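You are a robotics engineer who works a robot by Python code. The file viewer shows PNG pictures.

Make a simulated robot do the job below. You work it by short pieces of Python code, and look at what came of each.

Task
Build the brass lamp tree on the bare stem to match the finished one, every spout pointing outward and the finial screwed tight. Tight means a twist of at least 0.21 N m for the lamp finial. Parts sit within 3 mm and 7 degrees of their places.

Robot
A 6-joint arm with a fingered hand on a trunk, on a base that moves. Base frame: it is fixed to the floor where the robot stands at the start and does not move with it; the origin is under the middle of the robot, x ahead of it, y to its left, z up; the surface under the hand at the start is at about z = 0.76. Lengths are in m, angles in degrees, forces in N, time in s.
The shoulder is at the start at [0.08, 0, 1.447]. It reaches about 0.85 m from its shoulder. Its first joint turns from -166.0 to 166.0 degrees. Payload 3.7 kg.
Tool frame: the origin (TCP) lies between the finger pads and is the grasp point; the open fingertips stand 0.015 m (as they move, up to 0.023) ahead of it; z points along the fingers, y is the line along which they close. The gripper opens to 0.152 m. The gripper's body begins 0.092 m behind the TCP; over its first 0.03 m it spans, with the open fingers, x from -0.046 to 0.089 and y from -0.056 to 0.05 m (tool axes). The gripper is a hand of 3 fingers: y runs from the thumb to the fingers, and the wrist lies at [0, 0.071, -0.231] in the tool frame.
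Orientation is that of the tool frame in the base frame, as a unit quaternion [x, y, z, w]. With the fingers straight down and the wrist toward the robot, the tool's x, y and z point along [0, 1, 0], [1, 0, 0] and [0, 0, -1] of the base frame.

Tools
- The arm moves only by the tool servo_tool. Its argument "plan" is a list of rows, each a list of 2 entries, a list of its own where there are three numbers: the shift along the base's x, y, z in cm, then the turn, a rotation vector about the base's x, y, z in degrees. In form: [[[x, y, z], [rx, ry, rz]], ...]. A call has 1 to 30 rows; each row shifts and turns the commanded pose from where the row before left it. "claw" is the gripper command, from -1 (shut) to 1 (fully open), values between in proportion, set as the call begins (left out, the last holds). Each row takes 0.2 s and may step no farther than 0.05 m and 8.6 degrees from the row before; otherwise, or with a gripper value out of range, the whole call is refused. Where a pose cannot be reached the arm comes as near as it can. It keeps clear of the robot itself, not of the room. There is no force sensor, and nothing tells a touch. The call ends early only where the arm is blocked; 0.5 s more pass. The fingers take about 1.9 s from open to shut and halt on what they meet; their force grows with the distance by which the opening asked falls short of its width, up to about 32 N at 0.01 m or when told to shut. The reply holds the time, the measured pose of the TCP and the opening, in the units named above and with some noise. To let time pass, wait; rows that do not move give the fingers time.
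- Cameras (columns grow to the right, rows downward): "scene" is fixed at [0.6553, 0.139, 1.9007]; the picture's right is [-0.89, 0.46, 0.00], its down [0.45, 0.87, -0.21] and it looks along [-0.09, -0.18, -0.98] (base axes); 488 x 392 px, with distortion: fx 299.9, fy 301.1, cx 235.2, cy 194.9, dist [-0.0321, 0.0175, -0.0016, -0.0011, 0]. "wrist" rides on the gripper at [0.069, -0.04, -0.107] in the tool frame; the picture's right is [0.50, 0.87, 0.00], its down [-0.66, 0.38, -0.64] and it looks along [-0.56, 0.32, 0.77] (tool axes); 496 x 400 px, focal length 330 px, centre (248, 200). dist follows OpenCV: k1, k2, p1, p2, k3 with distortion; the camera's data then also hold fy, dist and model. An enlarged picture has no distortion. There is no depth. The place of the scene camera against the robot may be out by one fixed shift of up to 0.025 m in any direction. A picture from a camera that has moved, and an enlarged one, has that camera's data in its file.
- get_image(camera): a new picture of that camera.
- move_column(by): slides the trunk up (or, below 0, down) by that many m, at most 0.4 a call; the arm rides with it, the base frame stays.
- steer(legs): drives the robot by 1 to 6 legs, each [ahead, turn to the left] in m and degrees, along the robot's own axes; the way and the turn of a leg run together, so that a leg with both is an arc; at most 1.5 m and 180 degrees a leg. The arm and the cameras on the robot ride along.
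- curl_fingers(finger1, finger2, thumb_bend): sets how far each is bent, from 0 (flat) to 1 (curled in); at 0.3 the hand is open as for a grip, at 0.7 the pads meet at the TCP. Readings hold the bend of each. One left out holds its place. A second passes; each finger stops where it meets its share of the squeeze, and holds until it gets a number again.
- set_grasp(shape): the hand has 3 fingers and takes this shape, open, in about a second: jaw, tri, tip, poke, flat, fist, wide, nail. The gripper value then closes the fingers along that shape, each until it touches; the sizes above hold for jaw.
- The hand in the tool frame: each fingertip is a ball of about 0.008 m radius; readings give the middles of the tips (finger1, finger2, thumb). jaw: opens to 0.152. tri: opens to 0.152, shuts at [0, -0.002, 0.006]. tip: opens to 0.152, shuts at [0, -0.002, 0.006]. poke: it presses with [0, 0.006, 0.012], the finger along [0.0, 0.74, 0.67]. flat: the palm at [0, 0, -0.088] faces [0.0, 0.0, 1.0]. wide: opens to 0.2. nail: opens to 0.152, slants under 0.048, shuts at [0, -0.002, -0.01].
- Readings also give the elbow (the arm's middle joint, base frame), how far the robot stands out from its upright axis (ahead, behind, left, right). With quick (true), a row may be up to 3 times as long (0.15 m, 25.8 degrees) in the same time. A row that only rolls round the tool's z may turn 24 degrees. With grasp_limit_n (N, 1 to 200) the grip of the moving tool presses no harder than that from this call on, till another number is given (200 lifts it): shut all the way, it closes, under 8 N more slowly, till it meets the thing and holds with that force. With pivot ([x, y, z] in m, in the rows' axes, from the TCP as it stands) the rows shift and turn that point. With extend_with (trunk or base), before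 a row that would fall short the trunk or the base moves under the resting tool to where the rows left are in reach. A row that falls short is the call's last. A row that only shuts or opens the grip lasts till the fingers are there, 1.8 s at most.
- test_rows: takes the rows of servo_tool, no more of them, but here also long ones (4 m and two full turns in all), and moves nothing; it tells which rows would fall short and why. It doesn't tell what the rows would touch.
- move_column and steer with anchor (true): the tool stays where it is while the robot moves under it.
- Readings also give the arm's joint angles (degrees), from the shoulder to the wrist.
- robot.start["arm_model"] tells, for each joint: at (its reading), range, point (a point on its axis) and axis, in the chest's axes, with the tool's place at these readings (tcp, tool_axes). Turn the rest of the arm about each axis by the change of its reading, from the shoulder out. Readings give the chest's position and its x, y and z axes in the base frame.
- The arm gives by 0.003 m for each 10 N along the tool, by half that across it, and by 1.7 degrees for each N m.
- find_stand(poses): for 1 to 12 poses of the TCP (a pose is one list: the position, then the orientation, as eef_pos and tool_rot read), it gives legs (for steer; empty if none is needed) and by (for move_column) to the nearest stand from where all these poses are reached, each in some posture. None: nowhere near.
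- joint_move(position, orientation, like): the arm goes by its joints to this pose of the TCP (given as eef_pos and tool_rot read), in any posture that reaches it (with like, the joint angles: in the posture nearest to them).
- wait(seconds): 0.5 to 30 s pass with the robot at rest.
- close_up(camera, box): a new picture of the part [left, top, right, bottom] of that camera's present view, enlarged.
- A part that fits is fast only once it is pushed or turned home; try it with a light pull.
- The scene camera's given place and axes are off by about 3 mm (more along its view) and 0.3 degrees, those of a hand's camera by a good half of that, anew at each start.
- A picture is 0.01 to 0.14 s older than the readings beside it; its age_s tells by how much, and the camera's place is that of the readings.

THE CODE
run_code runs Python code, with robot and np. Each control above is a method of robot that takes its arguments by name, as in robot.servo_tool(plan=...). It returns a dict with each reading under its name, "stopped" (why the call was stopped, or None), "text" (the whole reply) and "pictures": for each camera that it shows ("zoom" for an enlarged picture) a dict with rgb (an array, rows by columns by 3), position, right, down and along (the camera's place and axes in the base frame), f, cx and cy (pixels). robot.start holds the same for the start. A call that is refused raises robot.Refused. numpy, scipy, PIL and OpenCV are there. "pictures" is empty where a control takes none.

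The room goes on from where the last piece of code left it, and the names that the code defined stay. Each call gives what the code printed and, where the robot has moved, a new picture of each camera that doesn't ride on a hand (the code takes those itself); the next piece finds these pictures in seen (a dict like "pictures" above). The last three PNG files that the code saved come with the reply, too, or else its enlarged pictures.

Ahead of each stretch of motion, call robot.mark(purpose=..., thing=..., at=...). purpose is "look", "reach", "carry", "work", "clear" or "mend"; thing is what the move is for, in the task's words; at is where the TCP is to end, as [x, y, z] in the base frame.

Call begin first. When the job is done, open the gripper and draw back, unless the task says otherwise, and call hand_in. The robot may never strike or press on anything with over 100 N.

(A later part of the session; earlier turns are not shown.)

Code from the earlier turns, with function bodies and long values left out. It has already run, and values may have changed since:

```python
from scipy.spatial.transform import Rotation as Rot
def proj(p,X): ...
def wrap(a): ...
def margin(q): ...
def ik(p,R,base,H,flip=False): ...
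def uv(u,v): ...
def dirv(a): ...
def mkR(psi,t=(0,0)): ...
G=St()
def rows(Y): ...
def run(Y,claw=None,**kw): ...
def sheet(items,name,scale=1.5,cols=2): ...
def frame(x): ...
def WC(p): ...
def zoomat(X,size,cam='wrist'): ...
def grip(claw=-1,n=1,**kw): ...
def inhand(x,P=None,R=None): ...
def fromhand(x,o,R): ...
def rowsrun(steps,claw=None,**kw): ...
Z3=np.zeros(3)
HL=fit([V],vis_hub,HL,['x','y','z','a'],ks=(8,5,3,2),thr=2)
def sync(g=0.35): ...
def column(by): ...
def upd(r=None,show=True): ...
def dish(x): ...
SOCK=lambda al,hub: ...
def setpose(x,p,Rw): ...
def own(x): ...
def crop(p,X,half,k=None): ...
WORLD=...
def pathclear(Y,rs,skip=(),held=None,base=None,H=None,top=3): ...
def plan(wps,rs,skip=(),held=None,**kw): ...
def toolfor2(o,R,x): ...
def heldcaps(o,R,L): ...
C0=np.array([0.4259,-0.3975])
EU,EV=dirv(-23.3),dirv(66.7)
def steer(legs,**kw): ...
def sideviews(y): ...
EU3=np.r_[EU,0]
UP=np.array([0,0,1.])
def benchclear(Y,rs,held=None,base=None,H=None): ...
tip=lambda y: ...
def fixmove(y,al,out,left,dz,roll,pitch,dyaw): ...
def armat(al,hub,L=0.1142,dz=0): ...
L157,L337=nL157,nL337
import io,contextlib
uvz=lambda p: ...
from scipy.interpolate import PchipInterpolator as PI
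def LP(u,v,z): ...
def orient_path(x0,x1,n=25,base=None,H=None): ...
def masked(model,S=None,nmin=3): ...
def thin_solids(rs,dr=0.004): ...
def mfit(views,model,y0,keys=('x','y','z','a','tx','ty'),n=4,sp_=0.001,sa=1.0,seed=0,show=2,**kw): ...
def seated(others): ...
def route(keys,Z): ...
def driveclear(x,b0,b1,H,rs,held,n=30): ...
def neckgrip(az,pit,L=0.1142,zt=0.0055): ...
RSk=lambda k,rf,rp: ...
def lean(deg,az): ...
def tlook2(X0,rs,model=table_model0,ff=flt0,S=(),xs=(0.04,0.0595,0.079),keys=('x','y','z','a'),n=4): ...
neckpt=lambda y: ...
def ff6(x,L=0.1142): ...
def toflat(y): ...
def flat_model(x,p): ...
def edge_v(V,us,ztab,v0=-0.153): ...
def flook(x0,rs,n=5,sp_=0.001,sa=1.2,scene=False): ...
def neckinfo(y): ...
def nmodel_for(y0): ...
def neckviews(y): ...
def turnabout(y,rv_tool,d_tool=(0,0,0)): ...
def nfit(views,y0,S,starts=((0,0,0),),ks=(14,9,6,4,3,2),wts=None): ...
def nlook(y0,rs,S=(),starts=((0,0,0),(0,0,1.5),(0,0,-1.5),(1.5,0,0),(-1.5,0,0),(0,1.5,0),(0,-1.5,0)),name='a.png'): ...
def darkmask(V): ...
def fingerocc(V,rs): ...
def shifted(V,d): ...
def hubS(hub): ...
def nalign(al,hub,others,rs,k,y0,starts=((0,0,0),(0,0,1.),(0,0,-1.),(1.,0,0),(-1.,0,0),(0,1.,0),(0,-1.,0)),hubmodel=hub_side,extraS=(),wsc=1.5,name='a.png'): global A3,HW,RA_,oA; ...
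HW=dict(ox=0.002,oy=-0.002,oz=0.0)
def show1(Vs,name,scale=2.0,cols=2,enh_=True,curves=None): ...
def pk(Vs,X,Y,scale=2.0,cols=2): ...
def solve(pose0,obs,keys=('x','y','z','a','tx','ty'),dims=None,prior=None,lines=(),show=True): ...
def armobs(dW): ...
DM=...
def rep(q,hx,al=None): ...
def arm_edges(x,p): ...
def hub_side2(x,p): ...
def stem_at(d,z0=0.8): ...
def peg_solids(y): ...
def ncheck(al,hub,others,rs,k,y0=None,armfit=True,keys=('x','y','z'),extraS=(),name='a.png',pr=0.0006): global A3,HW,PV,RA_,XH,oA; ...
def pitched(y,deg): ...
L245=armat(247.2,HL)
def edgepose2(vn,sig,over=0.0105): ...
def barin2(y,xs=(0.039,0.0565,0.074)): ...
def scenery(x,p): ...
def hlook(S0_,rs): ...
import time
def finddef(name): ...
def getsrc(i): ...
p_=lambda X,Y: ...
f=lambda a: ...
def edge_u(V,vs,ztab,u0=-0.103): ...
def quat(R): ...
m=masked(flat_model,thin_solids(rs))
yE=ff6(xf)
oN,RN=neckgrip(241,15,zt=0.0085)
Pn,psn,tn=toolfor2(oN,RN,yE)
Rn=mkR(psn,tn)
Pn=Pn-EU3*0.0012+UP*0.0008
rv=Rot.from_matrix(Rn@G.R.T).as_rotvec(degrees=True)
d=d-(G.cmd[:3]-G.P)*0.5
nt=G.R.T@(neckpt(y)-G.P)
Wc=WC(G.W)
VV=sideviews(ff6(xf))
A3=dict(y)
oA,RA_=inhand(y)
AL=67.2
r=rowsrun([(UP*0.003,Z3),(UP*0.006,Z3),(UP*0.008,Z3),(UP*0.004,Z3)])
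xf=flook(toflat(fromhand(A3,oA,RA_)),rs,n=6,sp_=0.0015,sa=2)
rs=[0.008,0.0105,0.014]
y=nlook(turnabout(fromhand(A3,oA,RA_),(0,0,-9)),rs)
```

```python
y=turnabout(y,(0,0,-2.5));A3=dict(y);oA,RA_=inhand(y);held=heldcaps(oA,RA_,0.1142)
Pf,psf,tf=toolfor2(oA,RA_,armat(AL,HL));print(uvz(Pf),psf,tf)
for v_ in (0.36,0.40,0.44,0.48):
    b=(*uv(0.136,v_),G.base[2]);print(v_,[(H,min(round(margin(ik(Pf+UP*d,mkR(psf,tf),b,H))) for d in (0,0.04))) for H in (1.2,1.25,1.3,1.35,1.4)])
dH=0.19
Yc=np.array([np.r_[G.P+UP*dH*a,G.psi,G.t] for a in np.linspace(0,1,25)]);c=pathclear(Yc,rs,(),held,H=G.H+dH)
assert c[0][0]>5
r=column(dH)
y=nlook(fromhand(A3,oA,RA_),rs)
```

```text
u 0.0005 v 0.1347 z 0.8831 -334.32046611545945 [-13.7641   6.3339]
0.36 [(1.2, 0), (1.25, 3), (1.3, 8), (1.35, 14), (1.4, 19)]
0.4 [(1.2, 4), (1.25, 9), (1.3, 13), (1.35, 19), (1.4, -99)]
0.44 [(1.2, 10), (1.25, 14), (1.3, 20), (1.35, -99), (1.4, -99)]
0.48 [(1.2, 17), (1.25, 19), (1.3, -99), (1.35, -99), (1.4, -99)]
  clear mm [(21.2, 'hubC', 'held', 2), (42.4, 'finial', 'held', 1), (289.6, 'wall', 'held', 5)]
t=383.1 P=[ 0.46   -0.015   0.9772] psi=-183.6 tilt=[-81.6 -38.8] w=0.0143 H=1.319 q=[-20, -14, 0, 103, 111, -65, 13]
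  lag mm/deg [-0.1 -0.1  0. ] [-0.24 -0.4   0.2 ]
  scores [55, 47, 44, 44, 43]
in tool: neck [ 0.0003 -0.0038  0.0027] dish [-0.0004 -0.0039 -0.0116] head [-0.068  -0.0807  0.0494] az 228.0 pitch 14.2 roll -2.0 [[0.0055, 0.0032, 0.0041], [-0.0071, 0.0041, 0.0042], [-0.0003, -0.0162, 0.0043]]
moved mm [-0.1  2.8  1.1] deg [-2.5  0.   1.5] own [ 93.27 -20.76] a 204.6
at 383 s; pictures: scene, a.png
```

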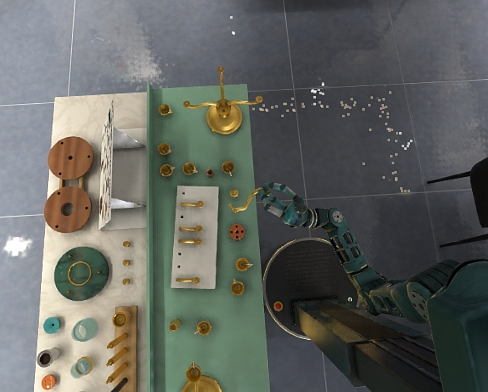

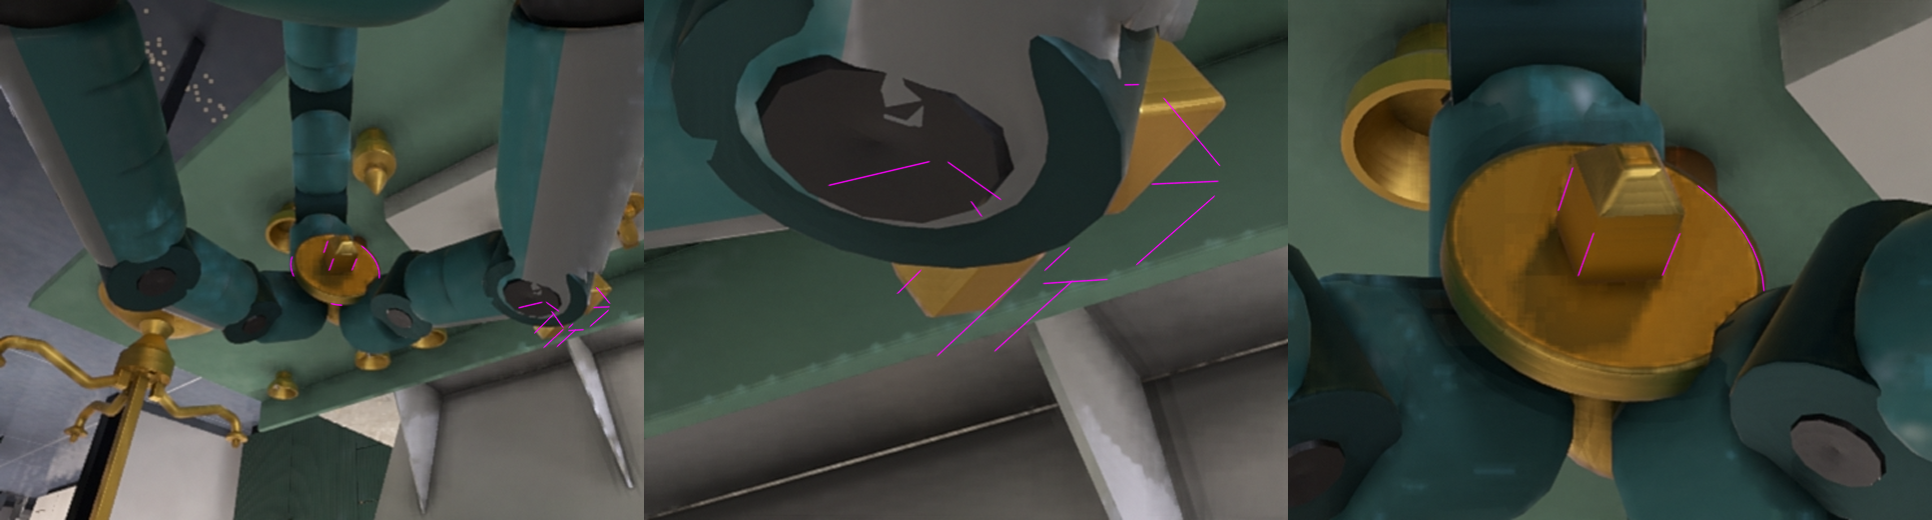

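```python
y=turnabout(y,(0,0,-2.5));A3=dict(y);oA,RA_=inhand(y);held=heldcaps(oA,RA_,0.1142)
Pf,psf,tf=toolfor2(oA,RA_,armat(AL,HL))
hd=G.base[2];dv_=0.135;dvv=np.r_[dirv(hd),0]*dv_;b1=(G.base[0]+dvv[0],G.base[1]+dvv[1],hd)
print(np.array(b1[:2])@EU,np.array(b1[:2])@EV,[round(margin(ik(Pf+UP*d,mkR(psf,tf),b1,G.H))) for d in (-0.005,0,0.04)],ik(Pf,mkR(psf,tf),b1,G.H).round(0))
driveclear(G.cmd,G.base,b1,G.H,rs,held)
Pp=Pf+UP*0.034+np.r_[dirv(AL),0]*0.012
x0=G.cmd.copy();x0[:3]+=dvv;x1=np.r_[Pp,psf,tf];Z=orient_path(x0,x1,base=b1)
for z in Z[::4]: print(uvz(z[:3]),z[3:].round(0))
keys=[(0,x0[:3]),(0.5,LP(-0.06,0.21,0.985)),(0.85,LP(-0.012,0.165,0.94)),(1,Pp)]
Y,ok,c=plan(route(keys,Z),rs,held=held,wmax=8.0,blend=0.4,start=x0,base=b1);benchclear(Y,rs,held,base=b1)
print(robot.test_rows(plan=rows(Y)+[[[0,0,-3.6],[0,0,0]]])['text'])
```

```text
0.13712065636031273 0.41898214076250995 [23, 23, 17] [-55.  48.   0.  45. -50. -92. -77.]
drive clear [('wall', (321.9, 'held', np.float64(1.0)))]
u -0.1168 v 0.2307 z 0.9770 [-183.  -81.  -39.]
u -0.0491 v 0.2305 z 0.9377 [-137.  -73.  -52.]
u 0.0054 v 0.2365 z 0.8934 [-88. -55. -63.]
u 0.0358 v 0.2360 z 0.8502 [-46. -34. -61.]
u 0.0390 v 0.2176 z 0.8261 [-14. -18. -46.]
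u 0.0230 v 0.1821 z 0.8437 [  8. -13. -22.]
u 0.0016 v 0.1465 z 0.9164 [ 22. -14.   4.]
rows 29 min margin -5.1 end margin 15.9 max joint step 7.2 max tilt 90.4
  clear mm [(8.3, 'hubL', 'held', 29), (16.3, 'stem', 'held', 29), (23.3, 'L157', 'held', 29)]
  bench (0.105, 'held', 25)
would fall short: row 16, 17, 18, 19, 20, 21, 23, 25 (row 16: joint 5 at its end (1 is at the shoulder); short by 0.002 m and 4.0 degrees; another posture of the arm reaches the last pose; with extend_with the robot looks for a place from which the rows are in reach)
fingertips at the last pose, as now bent (base frame): [[0.537, -0.132, 0.876], [0.543, -0.143, 0.878], [0.522, -0.144, 0.88]]
at 383 s; pictures: scene
```

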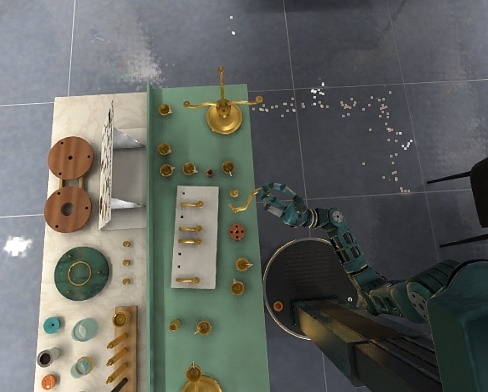

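```python
def quiet(f,*a,**k):
    with contextlib.redirect_stdout(io.StringIO()): return f(*a,**k)
def bestroute(x0,x1,rs,held,base=None,H=None,ss=(0.3,0.6,0.85),n=150,zmin=0.0,want=10,cl=15,skip=(),seed=0,sig=0.03,init=None,tail=2):
    base=base or G.base;H=H or G.H;Z=orient_path(x0,x1,base=base,H=H);rng=np.random.default_rng(seed);s=np.linspace(0,1,len(Z))
    line=lambda a: x0[:3]+(x1[:3]-x0[:3])*a
    def ev(K,full=False):
        keys=[(0,x0[:3])]+list(zip(ss,K))+[(1,x1[:3])];f=PI([k[0] for k in keys],np.array([k[1] for k in keys]));Yz=np.c_[f(s),Z[:,3:]]
        mg=min(margin(ik(p[:3],mkR(p[3],p[4:]),base,H)) for p in Yz[1:-1]);Ln=np.linalg.norm(np.diff(Yz[:,:3],axis=0),axis=1).sum()
        c_=min(mg,want)*1.0-Ln*20-max(0,zmin-Yz[:,2].min())*1000
        if full:
            c=quiet(pathclear,Yz[:len(Yz)-tail:2],rs,skip,held,base,H);c=c[0][0] if c else 99;c_+=min(c-cl,0)
            return c_,mg,c,Ln,keys
        return c_
    K=np.array(init) if init is not None else np.array([line(a) for a in ss]);b=ev(K,True)
    for i in range(n):
        K2=K+rng.normal(size=K.shape)*sig*rng.choice([0.3,1])*(rng.random((len(K),1))<0.7)
        if ev(K2)>b[0]:
            e=ev(K2,True)
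            if e[0]>b[0]: K,b=K2,e
    print('route margin %.1f clear %.1f length %.3f'%b[1:4],[uvz(k) for k in K]);return route(b[4],Z)
t0=time.time()
wps=bestroute(x0,x1,rs,held,base=b1,init=[LP(-0.03,0.23,0.93),LP(0.02,0.22,0.89),LP(0.015,0.18,0.91)],n=200,want=10,cl=15);print(time.time()-t0)
Y,ok,c=plan(wps,rs,held=held,wmax=8.0,blend=0.4,start=x0,base=b1);benchclear(Y,rs,held,base=b1)
print(robot.test_rows(plan=rows(Y)[:29]+[[[0,0,-3.6],[0,0,0]]])['text'])
```

```text
route margin 10.2 clear 19.8 length 0.204 ['u -0.0725 v 0.2150 z 0.9401', 'u 0.0058 v 0.1870 z 0.8986', 'u 0.0148 v 0.1783 z 0.9048']
11.890880346298218
rows 29 min margin 10.2 end margin 15.9 max joint step 6.7 max tilt 90.4
  clear mm [(6.9, 'hubL', 'held', 28), (16.3, 'stem', 'held', 29), (20.1, 'cup5', 'held', 12)]
  bench (0.027, 'held', 17)
every row is in reach
fingertips at the last pose, as now bent (base frame): [[0.537, -0.132, 0.876], [0.543, -0.144, 0.878], [0.522, -0.145, 0.88]]
at 383 s; pictures: scene
```

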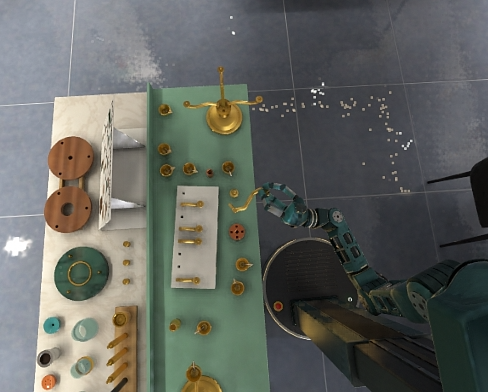

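```python
robot.mark(purpose='carry',thing='long brass arm',at=[float(v) for v in Pf])
r=steer([[dv_,0]]);print(uvz(G.P))
y=nlook(fromhand(A3,oA,RA_),rs,starts=((0,0,0),(0,0,-1.5),(0,0,1.5)))
Pp=Pf+UP*0.044+np.r_[dirv(AL),0]*0.016
x0=G.cmd.copy();x1=np.r_[Pp,psf,tf]
wps=bestroute(x0,x1,rs,held,init=[LP(-0.06,0.22,0.95),LP(0.01,0.19,0.915),LP(0.017,0.18,0.925)],n=300,want=7,cl=22,tail=0,sig=0.02)
Y,ok,c=plan(wps,rs,held=held,wmax=8.0,blend=0.4);benchclear(Y,rs,held)
print(robot.test_rows(plan=rows(Y)[:30])['text'])
```

```text
t=385.0 P=[ 0.4095 -0.1343  0.9786] psi=-183.7 tilt=[-81.8 -38.6] w=0.0148 H=1.320 q=[-20, -14, 0, 103, 111, -65, 13]
  base [0.2937, 0.335, -112.1] [   0.293    0.335 -112.223]
u -0.1192 v 0.2352 z 0.9786
  scores [41, 40, 34]
in tool: neck [-0.0001 -0.0039  0.0025] dish [-0.001  -0.0036 -0.0118] head [-0.072  -0.0778  0.0486] az 225.1 pitch 13.9 roll -3.2 [[0.0055, 0.0032, 0.0041], [-0.0071, 0.0041, 0.0042], [-0.0003, -0.0162, 0.0043]]
moved mm [ 0.1  0.8 -0.6] deg [-1.2  0.1  0.6] own [ 93.82 -25.94] a 208.2
route margin 8.2 clear 19.0 length 0.192 ['u -0.0728 v 0.2180 z 0.9616', 'u 0.0162 v 0.1810 z 0.9222', 'u 0.0170 v 0.1800 z 0.9250']
rows 29 min margin 8.2 end margin 15.0 max joint step 6.9 max tilt 90.7
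  clear mm [(18.6, 'hubL', 'held', 29), (20.3, 'stem', 'held', 29), (28.0, 'L157', 'held', 29)]
  bench (0.052, 'held', 17)
every row is in reach
fingertips at the last pose, as now bent (base frame): [[0.487, -0.255, 0.92], [0.493, -0.266, 0.923], [0.472, -0.267, 0.924]]
at 385 s; pictures: scene, a.png
```

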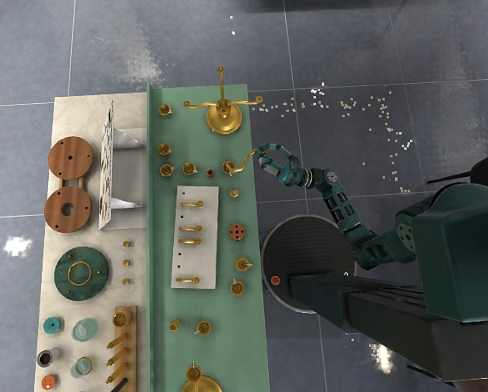

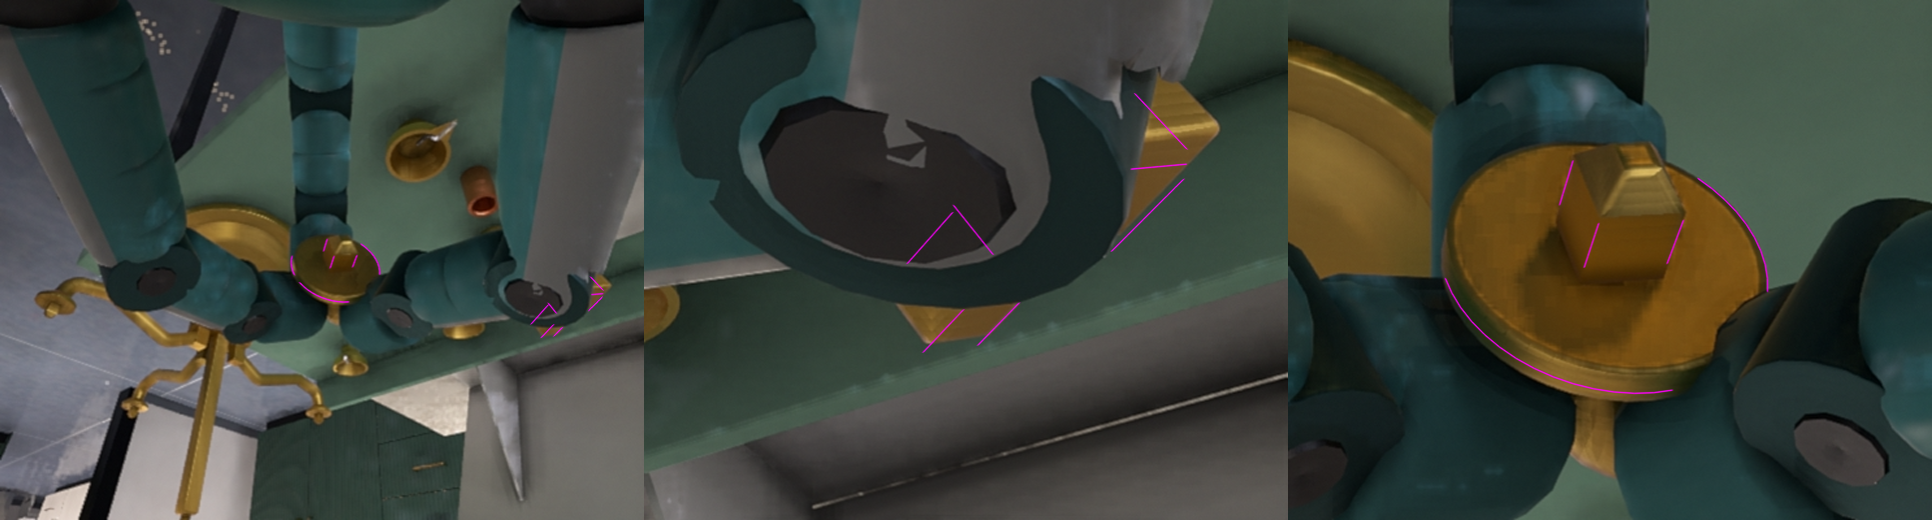

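```python
assert ok and c>12
r=run(Y);sync();print(r['fingertips'])
y=fromhand(A3,oA,RA_);o,R=frame(y)
PV=[zoomat(o+R@[0,0,-0.003],0.052),zoomat(SOCK(AL,HL)*0.4+np.r_[C0,HL['z']]*0.6,0.075),zoomat(dish(y)+UP*0.003,0.034),zoomat(o+R@[0.03,0,0.0],0.17,'scene')]
show1(PV,'a.png')
```

```text
t=391.3 P=[ 0.4886 -0.2618  0.9258] psi=22.7 tilt=[-13.6   3.5] w=0.0144 H=1.320 q=[-57, 47, 0, 57, -51, -100, -85]
  lag mm/deg [ 1.6 -1.6 -0.5] [ 0.19  0.29 -0.04]
[[0.0045, 0.0029, 0.0034], [-0.0071, 0.0041, 0.0042], [-0.0003, -0.0162, 0.0043]]
at 391 s; pictures: scene, a.png
```

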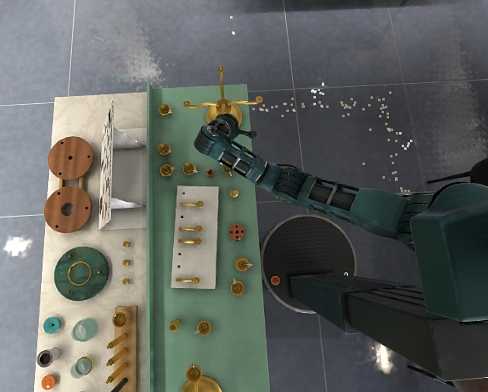

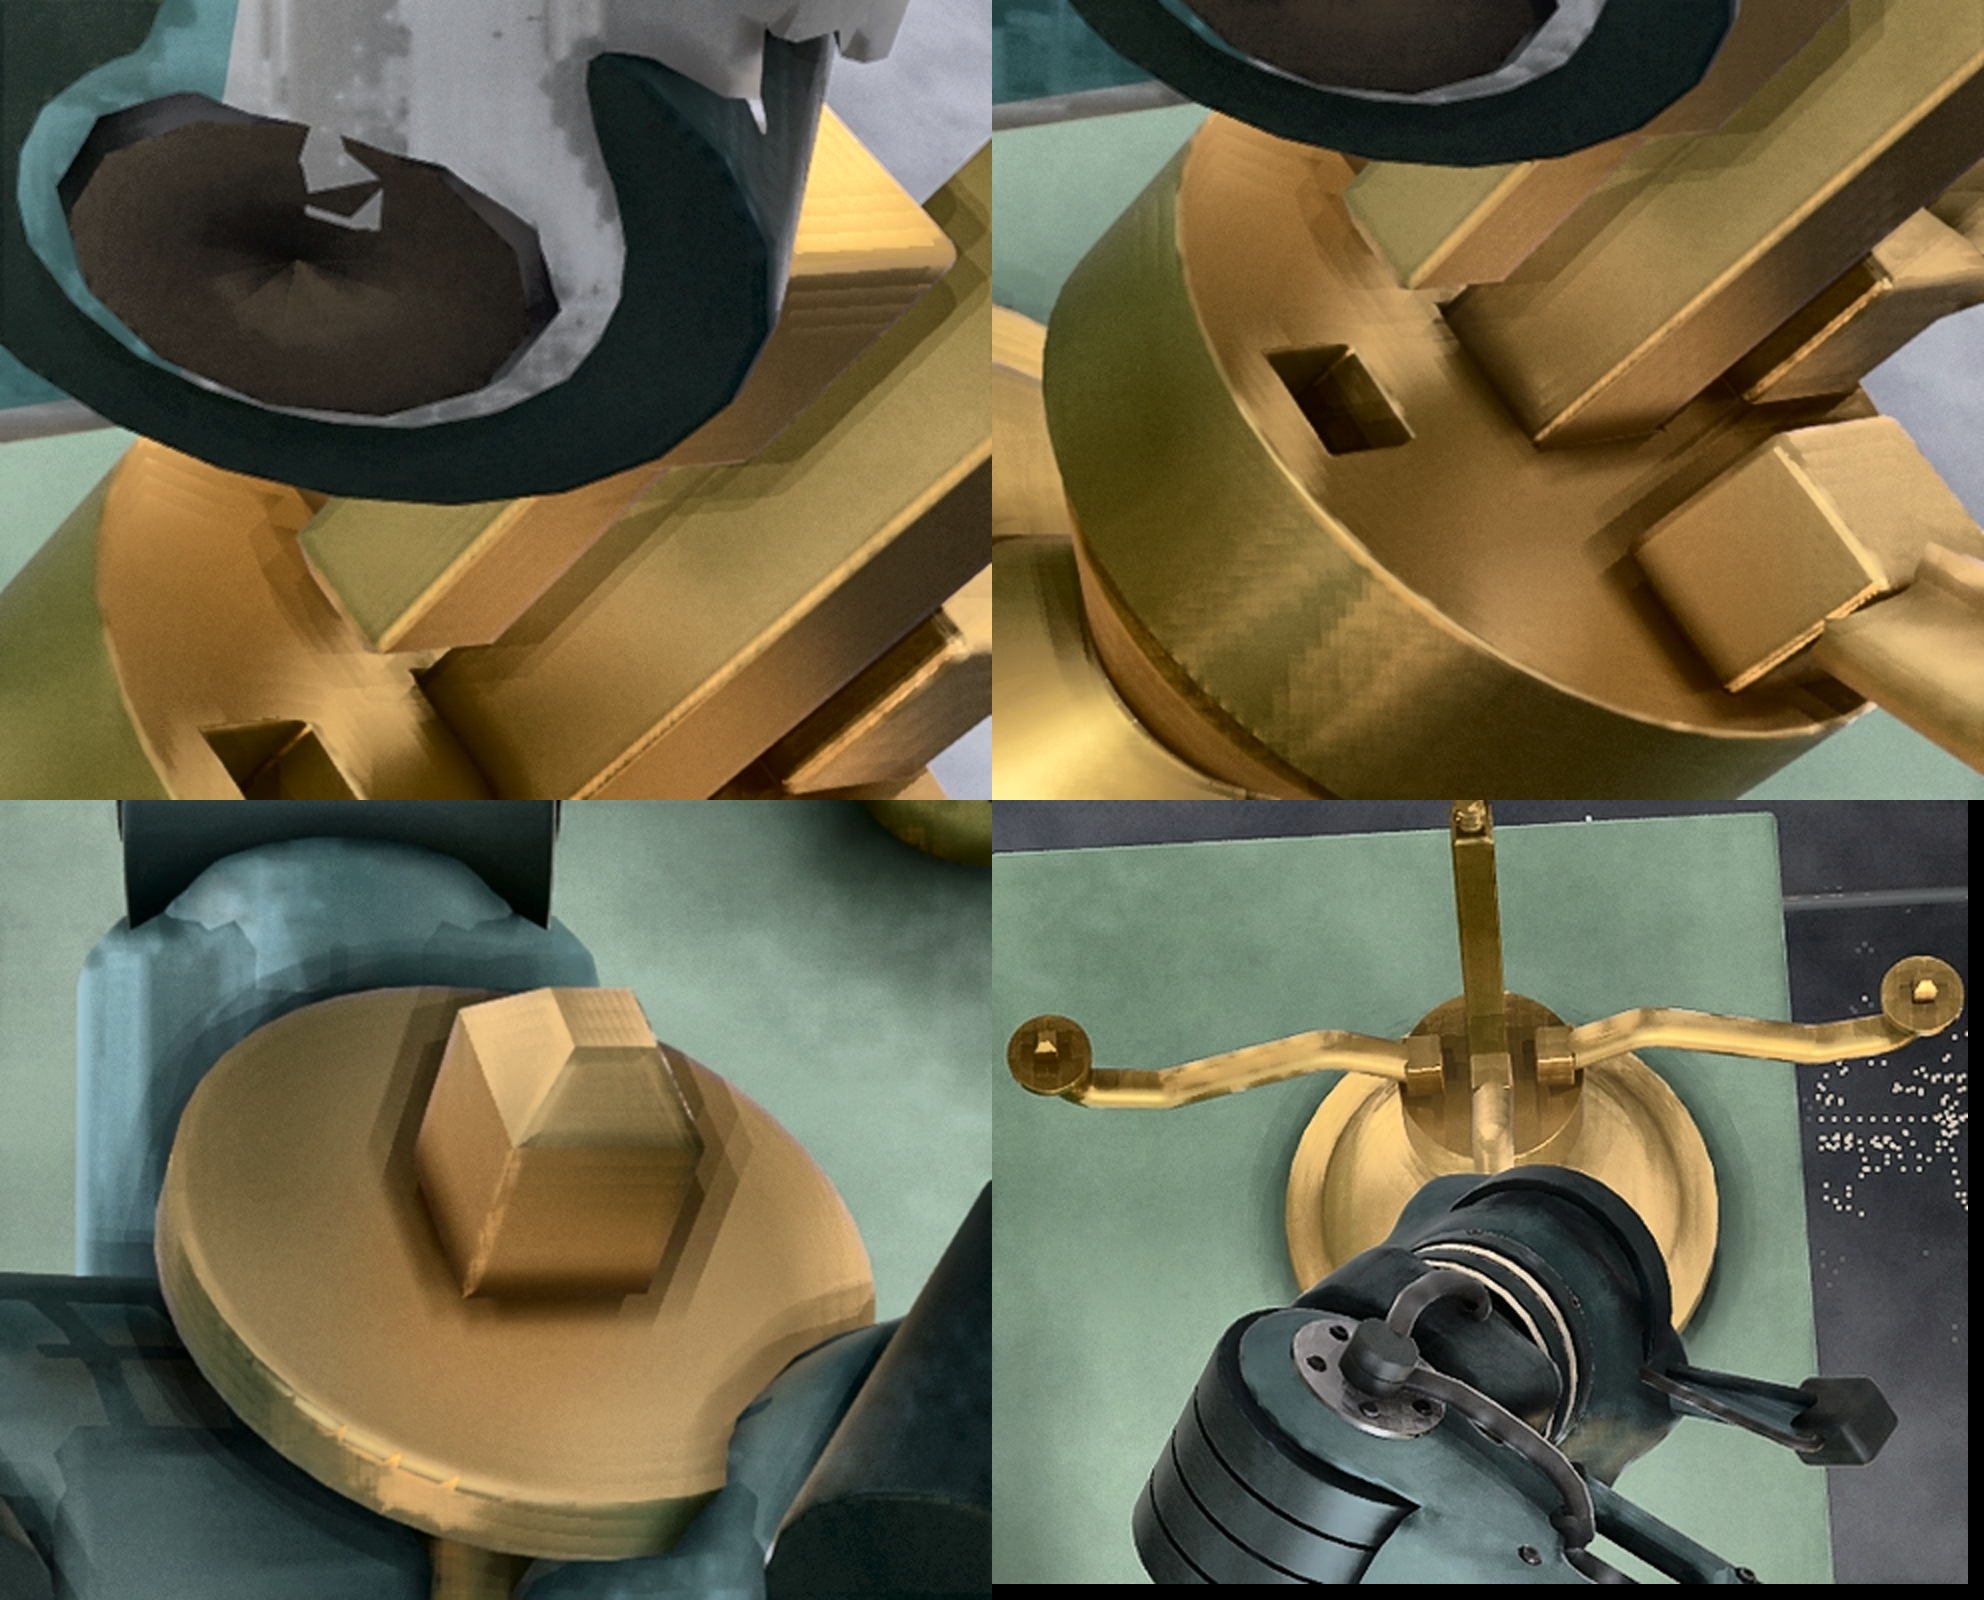

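```python
p_=lambda X,Y: pk(PV,X,Y)
hb=dict(x=HL['x'],y=HL['y'],z=HL['z'],a=AL,tx=0,ty=0)
S_=lambda sx,sy:(lambda D:(D['rs']+sx*D['w'],sy*D['w'],0))
ho=[(*p_(1263,351),S_(1,-1),1),(*p_(1343,343),S_(-1,-1),0.7),(*p_(1417,441),S_(-1,1),1),(*p_(1333,455),S_(1,1),0.8),(*p_(1537,446),lambda D:(D['c'],D['c'],0),1),
    (*p_(1730,692),(0.006,0.0263,0),0.5),(*p_(1632,552),(0.006,0.0143,0),0.4),(*p_(1778,433),(0.006,0.0143,0.016),0.4),(*p_(203,730),S_(1,-1),0.7)]
hx,hD=solve(hb,ho,keys=('x','y','z','a'),dims=dict(rs=(0.0203,0.0001),w=(0.00425,0.0002),c=(0.0062,0.0002)),prior=dict(a=(AL,0.3)))
Zh=PV[1];mh=masked(hub_side2,thin_solids(rs,0.004)+peg_solids(y)+seated([L157,L337,L245])+stem_at(np.zeros(3),HL['z']+0.0005))
Zh2=fingerocc(zoomat(np.r_[C0,HL['z']-0.004],0.1),rs)
X=mfit([Zh2,fingerocc(Zh,rs)],mh,dict(HL,x=hx['x'],y=hx['y'],z=hx['z'],ks=(1,)),keys=('x','y','z'),n=6,sp_=0.0008,ks=(14,9,6,4,3,2),show=2)
print('scene minus wrist',np.array([HL['x']-hx['x'],HL['y']-hx['y'],HL['z']-hx['z']]),np.array([HL[k]-X[k] for k in 'xyz']))
def armobs2(peg,head,pin):
    ob=[(*p_(*xy),(lambda sx,sy: lambda D:(sx*D['p'],sy*D['p'],-D['pl']))(sx,sy),w) for xy,sx,sy,w in peg]
    ob+=[(*p_(*xy),(lambda sx,sy,k: lambda D:(sx*D['h'],sy*D['h'],k*D['hh']))(sx,sy,k),w) for xy,sx,sy,k,w in head]
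    for xy,(sx,sy,k) in zip(pin,((1,-1,0),(1,1,0),(-1,1,0),(1,-1,1),(1,1,1),(-1,1,1),(1,1,2),(-1,1,2),(1,-1,2),(-1,-1,2))):
        if xy is not None: ob.append((*p_(*xy),(lambda sx,sy,k: lambda D:(D['L']+sx*(D['b'] if k<2 else D['t']),sy*(D['b'] if k<2 else D['t']),0.034+(0,D['h1'],D['h2'])[k]))(sx,sy,k),0.8))
    return ob
ob=armobs2([((383,651),1,1,1),((495,643),-1,1,1),((299,541),1,-1,0.7)],[((749,462),-1,1,0,0.7),((957,257),-1,1,1,0.6),((826,100),-1,-1,1,0.3)],
  [(415,1165),(467,1297),(652,1292),(460,1008),(514,1147),(704,1147),(575,1047),(657,1046),(552,988),(635,990)])
ya,Da=solve(y,ob,dims=DM);rep(ya,hx);neckinfo(ya)
dW=np.array([HL['x']-hx['x'],HL['y']-hx['y'],HL['z']-hx['z']])
S=lambda X,Y: (shifted(p_(X,Y)[0],dW),p_(X,Y)[1])
yb,Db=solve(y,ob+[(*S(1490.5,1069),(0,0,0.016),0.7)],dims=DM,lines=[(*S(1493,1160),(0.0284,0,0.0237),(0.0825,0,0.0061),0.8)]);rep(yb,hx);neckinfo(yb)
show1([Zh2,Zh,PV[0],crop(PV[3],frame(y)[0],120)],'a.png',curves=[mh(X,Zh2),mh(X,Zh),arm_edges(yb,PV[0]),[]])
```

```text
{'x': (0.4277, 0.1), 'y': (-0.3913, 1.17), 'z': (0.8662, 0.96), 'a': (67.8, 0.25), 'rs': (0.0204, 0.09), 'w': (0.0041, 0.06), 'c': (0.0062, 0.13)} res [-0.2 -0.7 -2.7  1.1 -0.6  1.1  1.4  0.8 -1.9 -0.3  0.5 -3.9  3.5  0.8  2.8  0.8  0.6 -0.2  0.7 -0.6 -0.1  1.9]
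   102 {'x': 0.4275, 'y': -0.398, 'z': 0.86}
   98 {'x': 0.4275, 'y': -0.398, 'z': 0.86}
scene minus wrist [-0.0018 -0.0064 -0.0059] [-0.0016  0.0003  0.0003]
{'x': (0.4392, 0.1), 'y': (-0.3697, 0.89), 'z': (0.9025, 0.6), 'a': (65.5, 0.32), 'tx': (-0.0, 0.28), 'ty': (1.2, 0.25), 'p': (0.0039, 0.06), 'pl': (0.0187, 0.25), 'h': (0.0056, 0.11), 'hh': (0.0162, 0.19), 'L': (0.1142, 0.3), 'b': (0.0035, 0.05), 't': (0.0015, 0.04), 'h1': (0.0074, 0.13), 'h2': (0.0102, 0.15)} res [-0.1 -1.4  0.4 -0.  -1.4  1.3 -0.   0.3 -0.4 -0.4  2.9  1.6 -0.5  2.2  0.9 -0.5  1.3 -0.8 -1.2 -0.7 -0.5 -0.6 -0.8  0.1 -0.2  0.1 -0.1 -0.3  0.2  0.   1.1
  0.7 -0.   0.7 -1.4  0.6 -0.1  0.2 -0.6  0.9 -0.5]
   out 3.9 left -1.8 up 15.3 roll,pitch [1.08 0.51] yaw err -1.7
in tool: neck [-0.004  -0.0045  0.0059] dish [-0.0049 -0.0041 -0.0084] head [-0.0732 -0.0816  0.051 ] az 227.4 pitch 13.4 roll -3.5 [[0.0045, 0.0029, 0.0034], [-0.0071, 0.0041, 0.0042], [-0.0003, -0.0162, 0.0043]]
{'x': (0.439, 0.09), 'y': (-0.367, 0.65), 'z': (0.9042, 0.44), 'a': (66.2, 0.27), 'tx': (0.5, 0.25), 'ty': (0.9, 0.23), 'p': (0.0039, 0.06), 'pl': (0.0183, 0.22), 'h': (0.0055, 0.1), 'hh': (0.016, 0.18), 'L': (0.1139, 0.29), 'b': (0.0034, 0.04), 't': (0.0015, 0.04), 'h1': (0.0071, 0.11), 'h2': (0.0098, 0.13)} res [-0.6 -1.7  0.7  0.1 -1.1  1.4  0.3  0.2 -1.1 -0.5  2.6  1.3  0.6  2.2  1.1 -0.7  1.9 -0.8 -0.9 -0.6 -1.2 -0.7 -0.9  0.2 -0.8 -0.  -0.5 -0.4  0.   0.   1.1
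  0.7 -2.1 -1.2 -1.9 -0.2  0.3 -2.1 -0.  -1.1 -1.  -0.8  0.1 -1.4]
   out 6.5 left -0.7 up 17.0 roll,pitch [ 0.98 -0.09] yaw err -1.0
in tool: neck [-0.0012 -0.0052  0.0025] dish [-0.0021 -0.005  -0.0118] head [-0.071  -0.0811  0.0487] az 226.7 pitch 14.0 roll -3.2 [[0.0045, 0.0029, 0.0034], [-0.0071, 0.0041, 0.0042], [-0.0003, -0.0162, 0.0043]]
at 391 s; pictures: a.png
```

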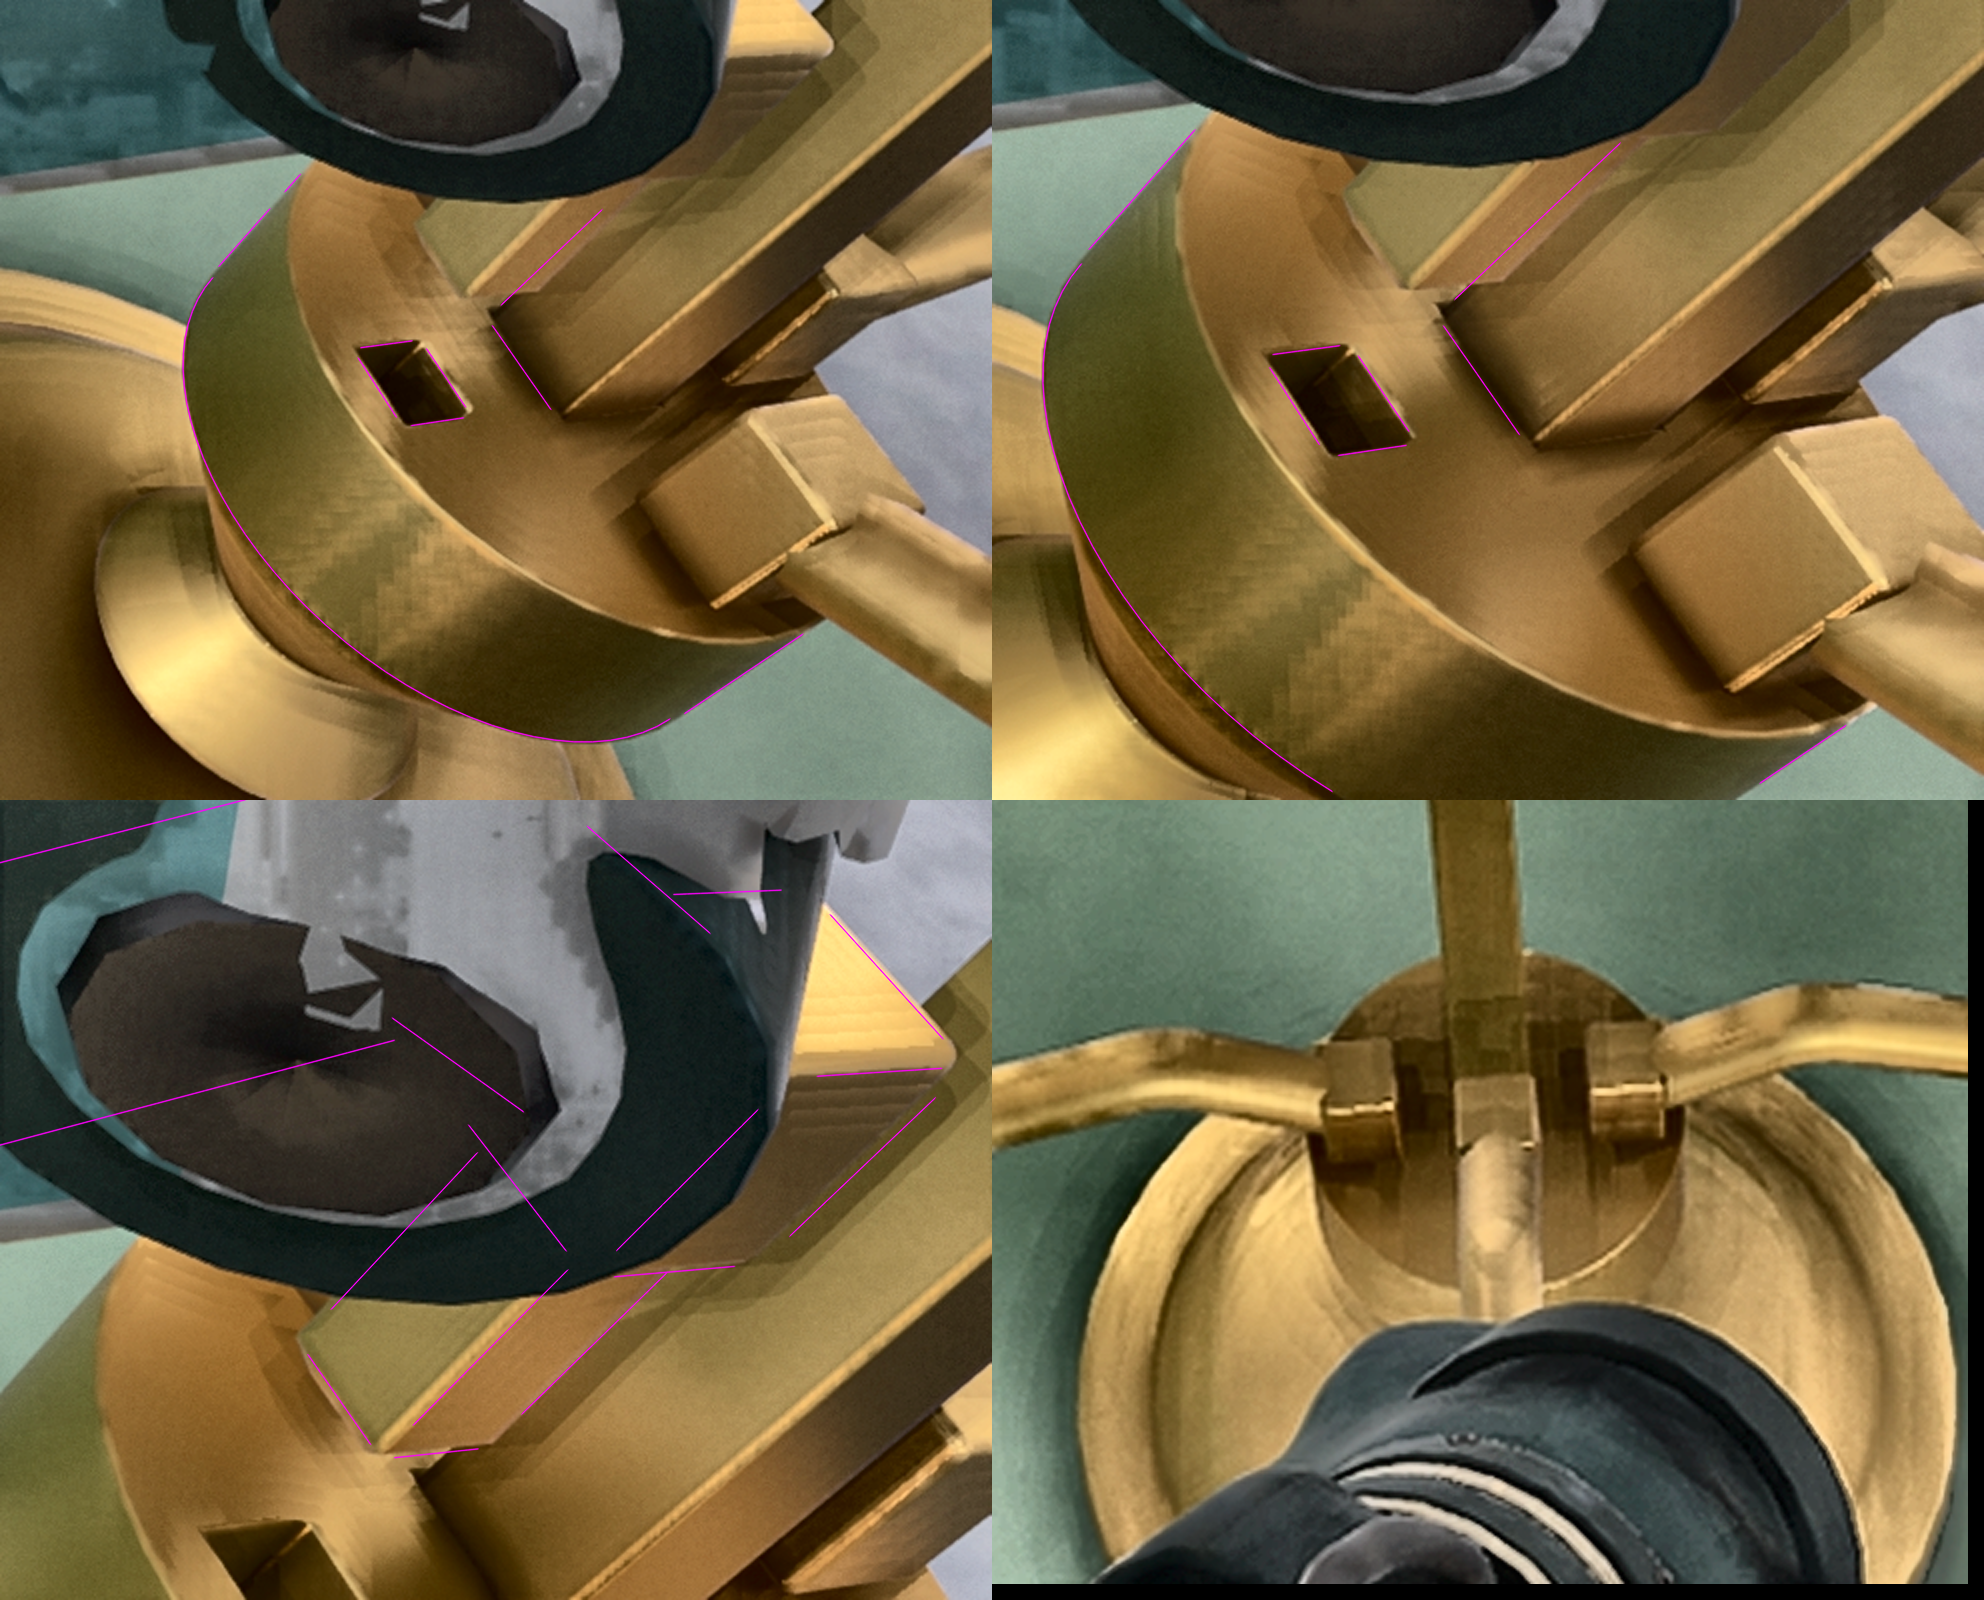

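```python
XH=dict(X);dW=np.array([HL[k]-X[k] for k in 'xyz']);HW.update(ox=dW[0],oy=dW[1],oz=-dW[2])
S=lambda X_,Y_: (shifted(p_(X_,Y_)[0],dW),p_(X_,Y_)[1])
DM2=dict(DM,h=(0.0056,0.0002))
rep(ya,XH)
yb,Db=solve(y,ob+[(*S(1490.5,1069),(0,0,0.016),0.7)],dims=DM2,lines=[(*S(1493,1160),(0.0284,0,0.0237),(0.0825,0,0.0061),0.8)]);rep(yb,XH);neckinfo(yb)
# with the dish where the fingertips put it
Dt=G.P+G.R@[-0.0015,-0.0035,-0.0113]
Vf=dict(PV[2]);Vf.update(position=Dt+G.R@[0.06,0.1,0.0]);Vf['along']=(Dt-Vf['position'])/np.linalg.norm(Dt-Vf['position']);Vf['down']=G.R[:,2];Vf['right']=np.cross(Vf['down'],Vf['along'])
yc,Dc=solve(y,ob+[(*S(1490.5,1069),(0,0,0.016),0.7),(Vf,proj(Vf,Dt)[0],(0.1142,0,0.034),0.1)],dims=DM2,lines=[(*S(1493,1160),(0.0284,0,0.0237),(0.0825,0,0.0061),0.8)]);rep(yc,XH);neckinfo(yc)
```

```text
out 10.1 left 0.7 up 21.5 roll,pitch [1.08 0.51] yaw err -1.7
{'x': (0.4391, 0.09), 'y': (-0.3692, 0.64), 'z': (0.9028, 0.44), 'a': (65.6, 0.27), 'tx': (-0.0, 0.25), 'ty': (1.0, 0.23), 'p': (0.0039, 0.06), 'pl': (0.0187, 0.23), 'h': (0.0055, 0.1), 'hh': (0.0162, 0.19), 'L': (0.1142, 0.29), 'b': (0.0035, 0.04), 't': (0.0015, 0.04), 'h1': (0.0073, 0.12), 'h2': (0.0101, 0.13)} res [-0.2 -1.5  0.5 -0.1 -1.5  1.3  0.2  0.6 -0.5 -0.4  2.5  1.3 -0.4  2.3  1.  -0.6  1.5 -0.8 -1.2 -0.6 -0.6 -0.6 -0.8  0.1 -0.3  0.  -0.2 -0.4  0.1  0.1  1.
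  0.7 -0.3  0.5 -0.4 -0.1  0.7 -0.5  0.5 -0.2 -0.  -0.7  0.8 -0.6]
   out 10.5 left 0.8 up 21.8 roll,pitch [0.93 0.43] yaw err -1.6
in tool: neck [-0.0036 -0.0046  0.0053] dish [-0.0044 -0.0043 -0.009 ] head [-0.0728 -0.0816  0.0506] az 227.4 pitch 13.4 roll -3.3 [[0.0045, 0.0029, 0.0034], [-0.0071, 0.0041, 0.0042], [-0.0003, -0.0162, 0.0043]]
{'x': (0.439, 0.09), 'y': (-0.368, 0.38), 'z': (0.9036, 0.28), 'a': (66.1, 0.18), 'tx': (0.4, 0.2), 'ty': (0.9, 0.23), 'p': (0.0039, 0.06), 'pl': (0.0184, 0.21), 'h': (0.0055, 0.1), 'hh': (0.016, 0.18), 'L': (0.1141, 0.29), 'b': (0.0034, 0.03), 't': (0.0015, 0.04), 'h1': (0.0072, 0.1), 'h2': (0.0099, 0.1)} res [-0.5 -1.6  0.6  0.  -1.2  1.3  0.3  0.7 -0.7 -0.2  2.6  1.3  0.3  2.2  1.  -0.6  1.7 -0.7 -1.  -0.7 -1.  -0.6 -0.9  0.2 -0.6  0.  -0.4 -0.4  0.   0.   1.1
  0.7  0.3  1.1 -0.9  0.8  0.6 -0.1  0.4 -0.6  0.1 -0.2 -0.6 -0.8  0.3 -1.1]
   out 11.8 left 1.4 up 22.7 roll,pitch [1.01 0.06] yaw err -1.1
in tool: neck [-0.0021 -0.0051  0.0036] dish [-0.003  -0.0049 -0.0107] head [-0.0718 -0.0813  0.0495] az 226.9 pitch 13.8 roll -3.3 [[0.0045, 0.0029, 0.0034], [-0.0071, 0.0041, 0.0042], [-0.0003, -0.0162, 0.0043]]
at 391 s; pictures: none, as the robot has not moved
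```

```python
oa,Ra=frame(yb);ob_,Rb=frame(yc);y=setpose(yb,0.5*oa+0.5*ob_,Rot.from_matrix([Ra,Rb]).mean().as_matrix());A3=dict(y);oA,RA_=inhand(y)
e=rep(y,XH)
ro,pi=own(y);d,rv=fixmove(y,AL,e[:2]@dirv(AL)*1e3-0.2,e[:2]@dirv(AL+90)*1e3,0.003-e[2],ro,pi+1.0,wrap(y['a']-AL));print(d,rv)
d=d-(G.cmd[:3]-G.P)*0.4
dz=0.003-e[2];dl=d-UP*dz
r=rowsrun([(dl*0.4+UP*dz*0.15,rv*0.4),(dl*0.45+UP*dz*0.35,rv*0.45),(dl*0.15+UP*dz*0.35,rv*0.15),(UP*dz*0.15,Z3)])
y,e=ncheck(AL,HL,[L157,L337,L245],rs,(1,))
```

```text
out 11.1 left 1.1 up 22.2 roll,pitch [0.97 0.25] yaw err -1.4
[-0.0069 -0.01   -0.0166] [ 0.7764 -1.3786  1.3811]
t=392.6 P=[ 0.4805 -0.271   0.9089] psi=23.7 tilt=[-13.3   1.8] w=0.0144 H=1.320 q=[-55, 46, 0, 55, -48, -96, -84]
  cmd [  0.481   -0.271    0.9094  23.7121 -13.077    1.9411] lag mm [-0.4  0.1 -0.2]
   54 {'x': 0.4263, 'y': -0.398, 'z': 0.8603}
   50 {'x': 0.4262, 'y': -0.3969, 'z': 0.8611}
scene minus wrist mm [-0.4  0.3  0. ]
  arm scores [88, 83, 82, 80, 80, 79, 71]
in-hand change mm [-0.   0.3  0.4] deg [ 0.3 -0.2  0.2] [[0.0045, 0.0029, 0.0034], [-0.0071, 0.0041, 0.0042], [-0.0003, -0.0162, 0.0043]]
as carried   out 0.7 left 0.5 up 3.1 roll,pitch [-0.15 -0.7 ] yaw err -0.2
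as fitted   out 0.9 left 0.4 up 2.8 roll,pitch [ 0.17 -0.85] yaw err 0.0
at 393 s; pictures: scene, a.png
```

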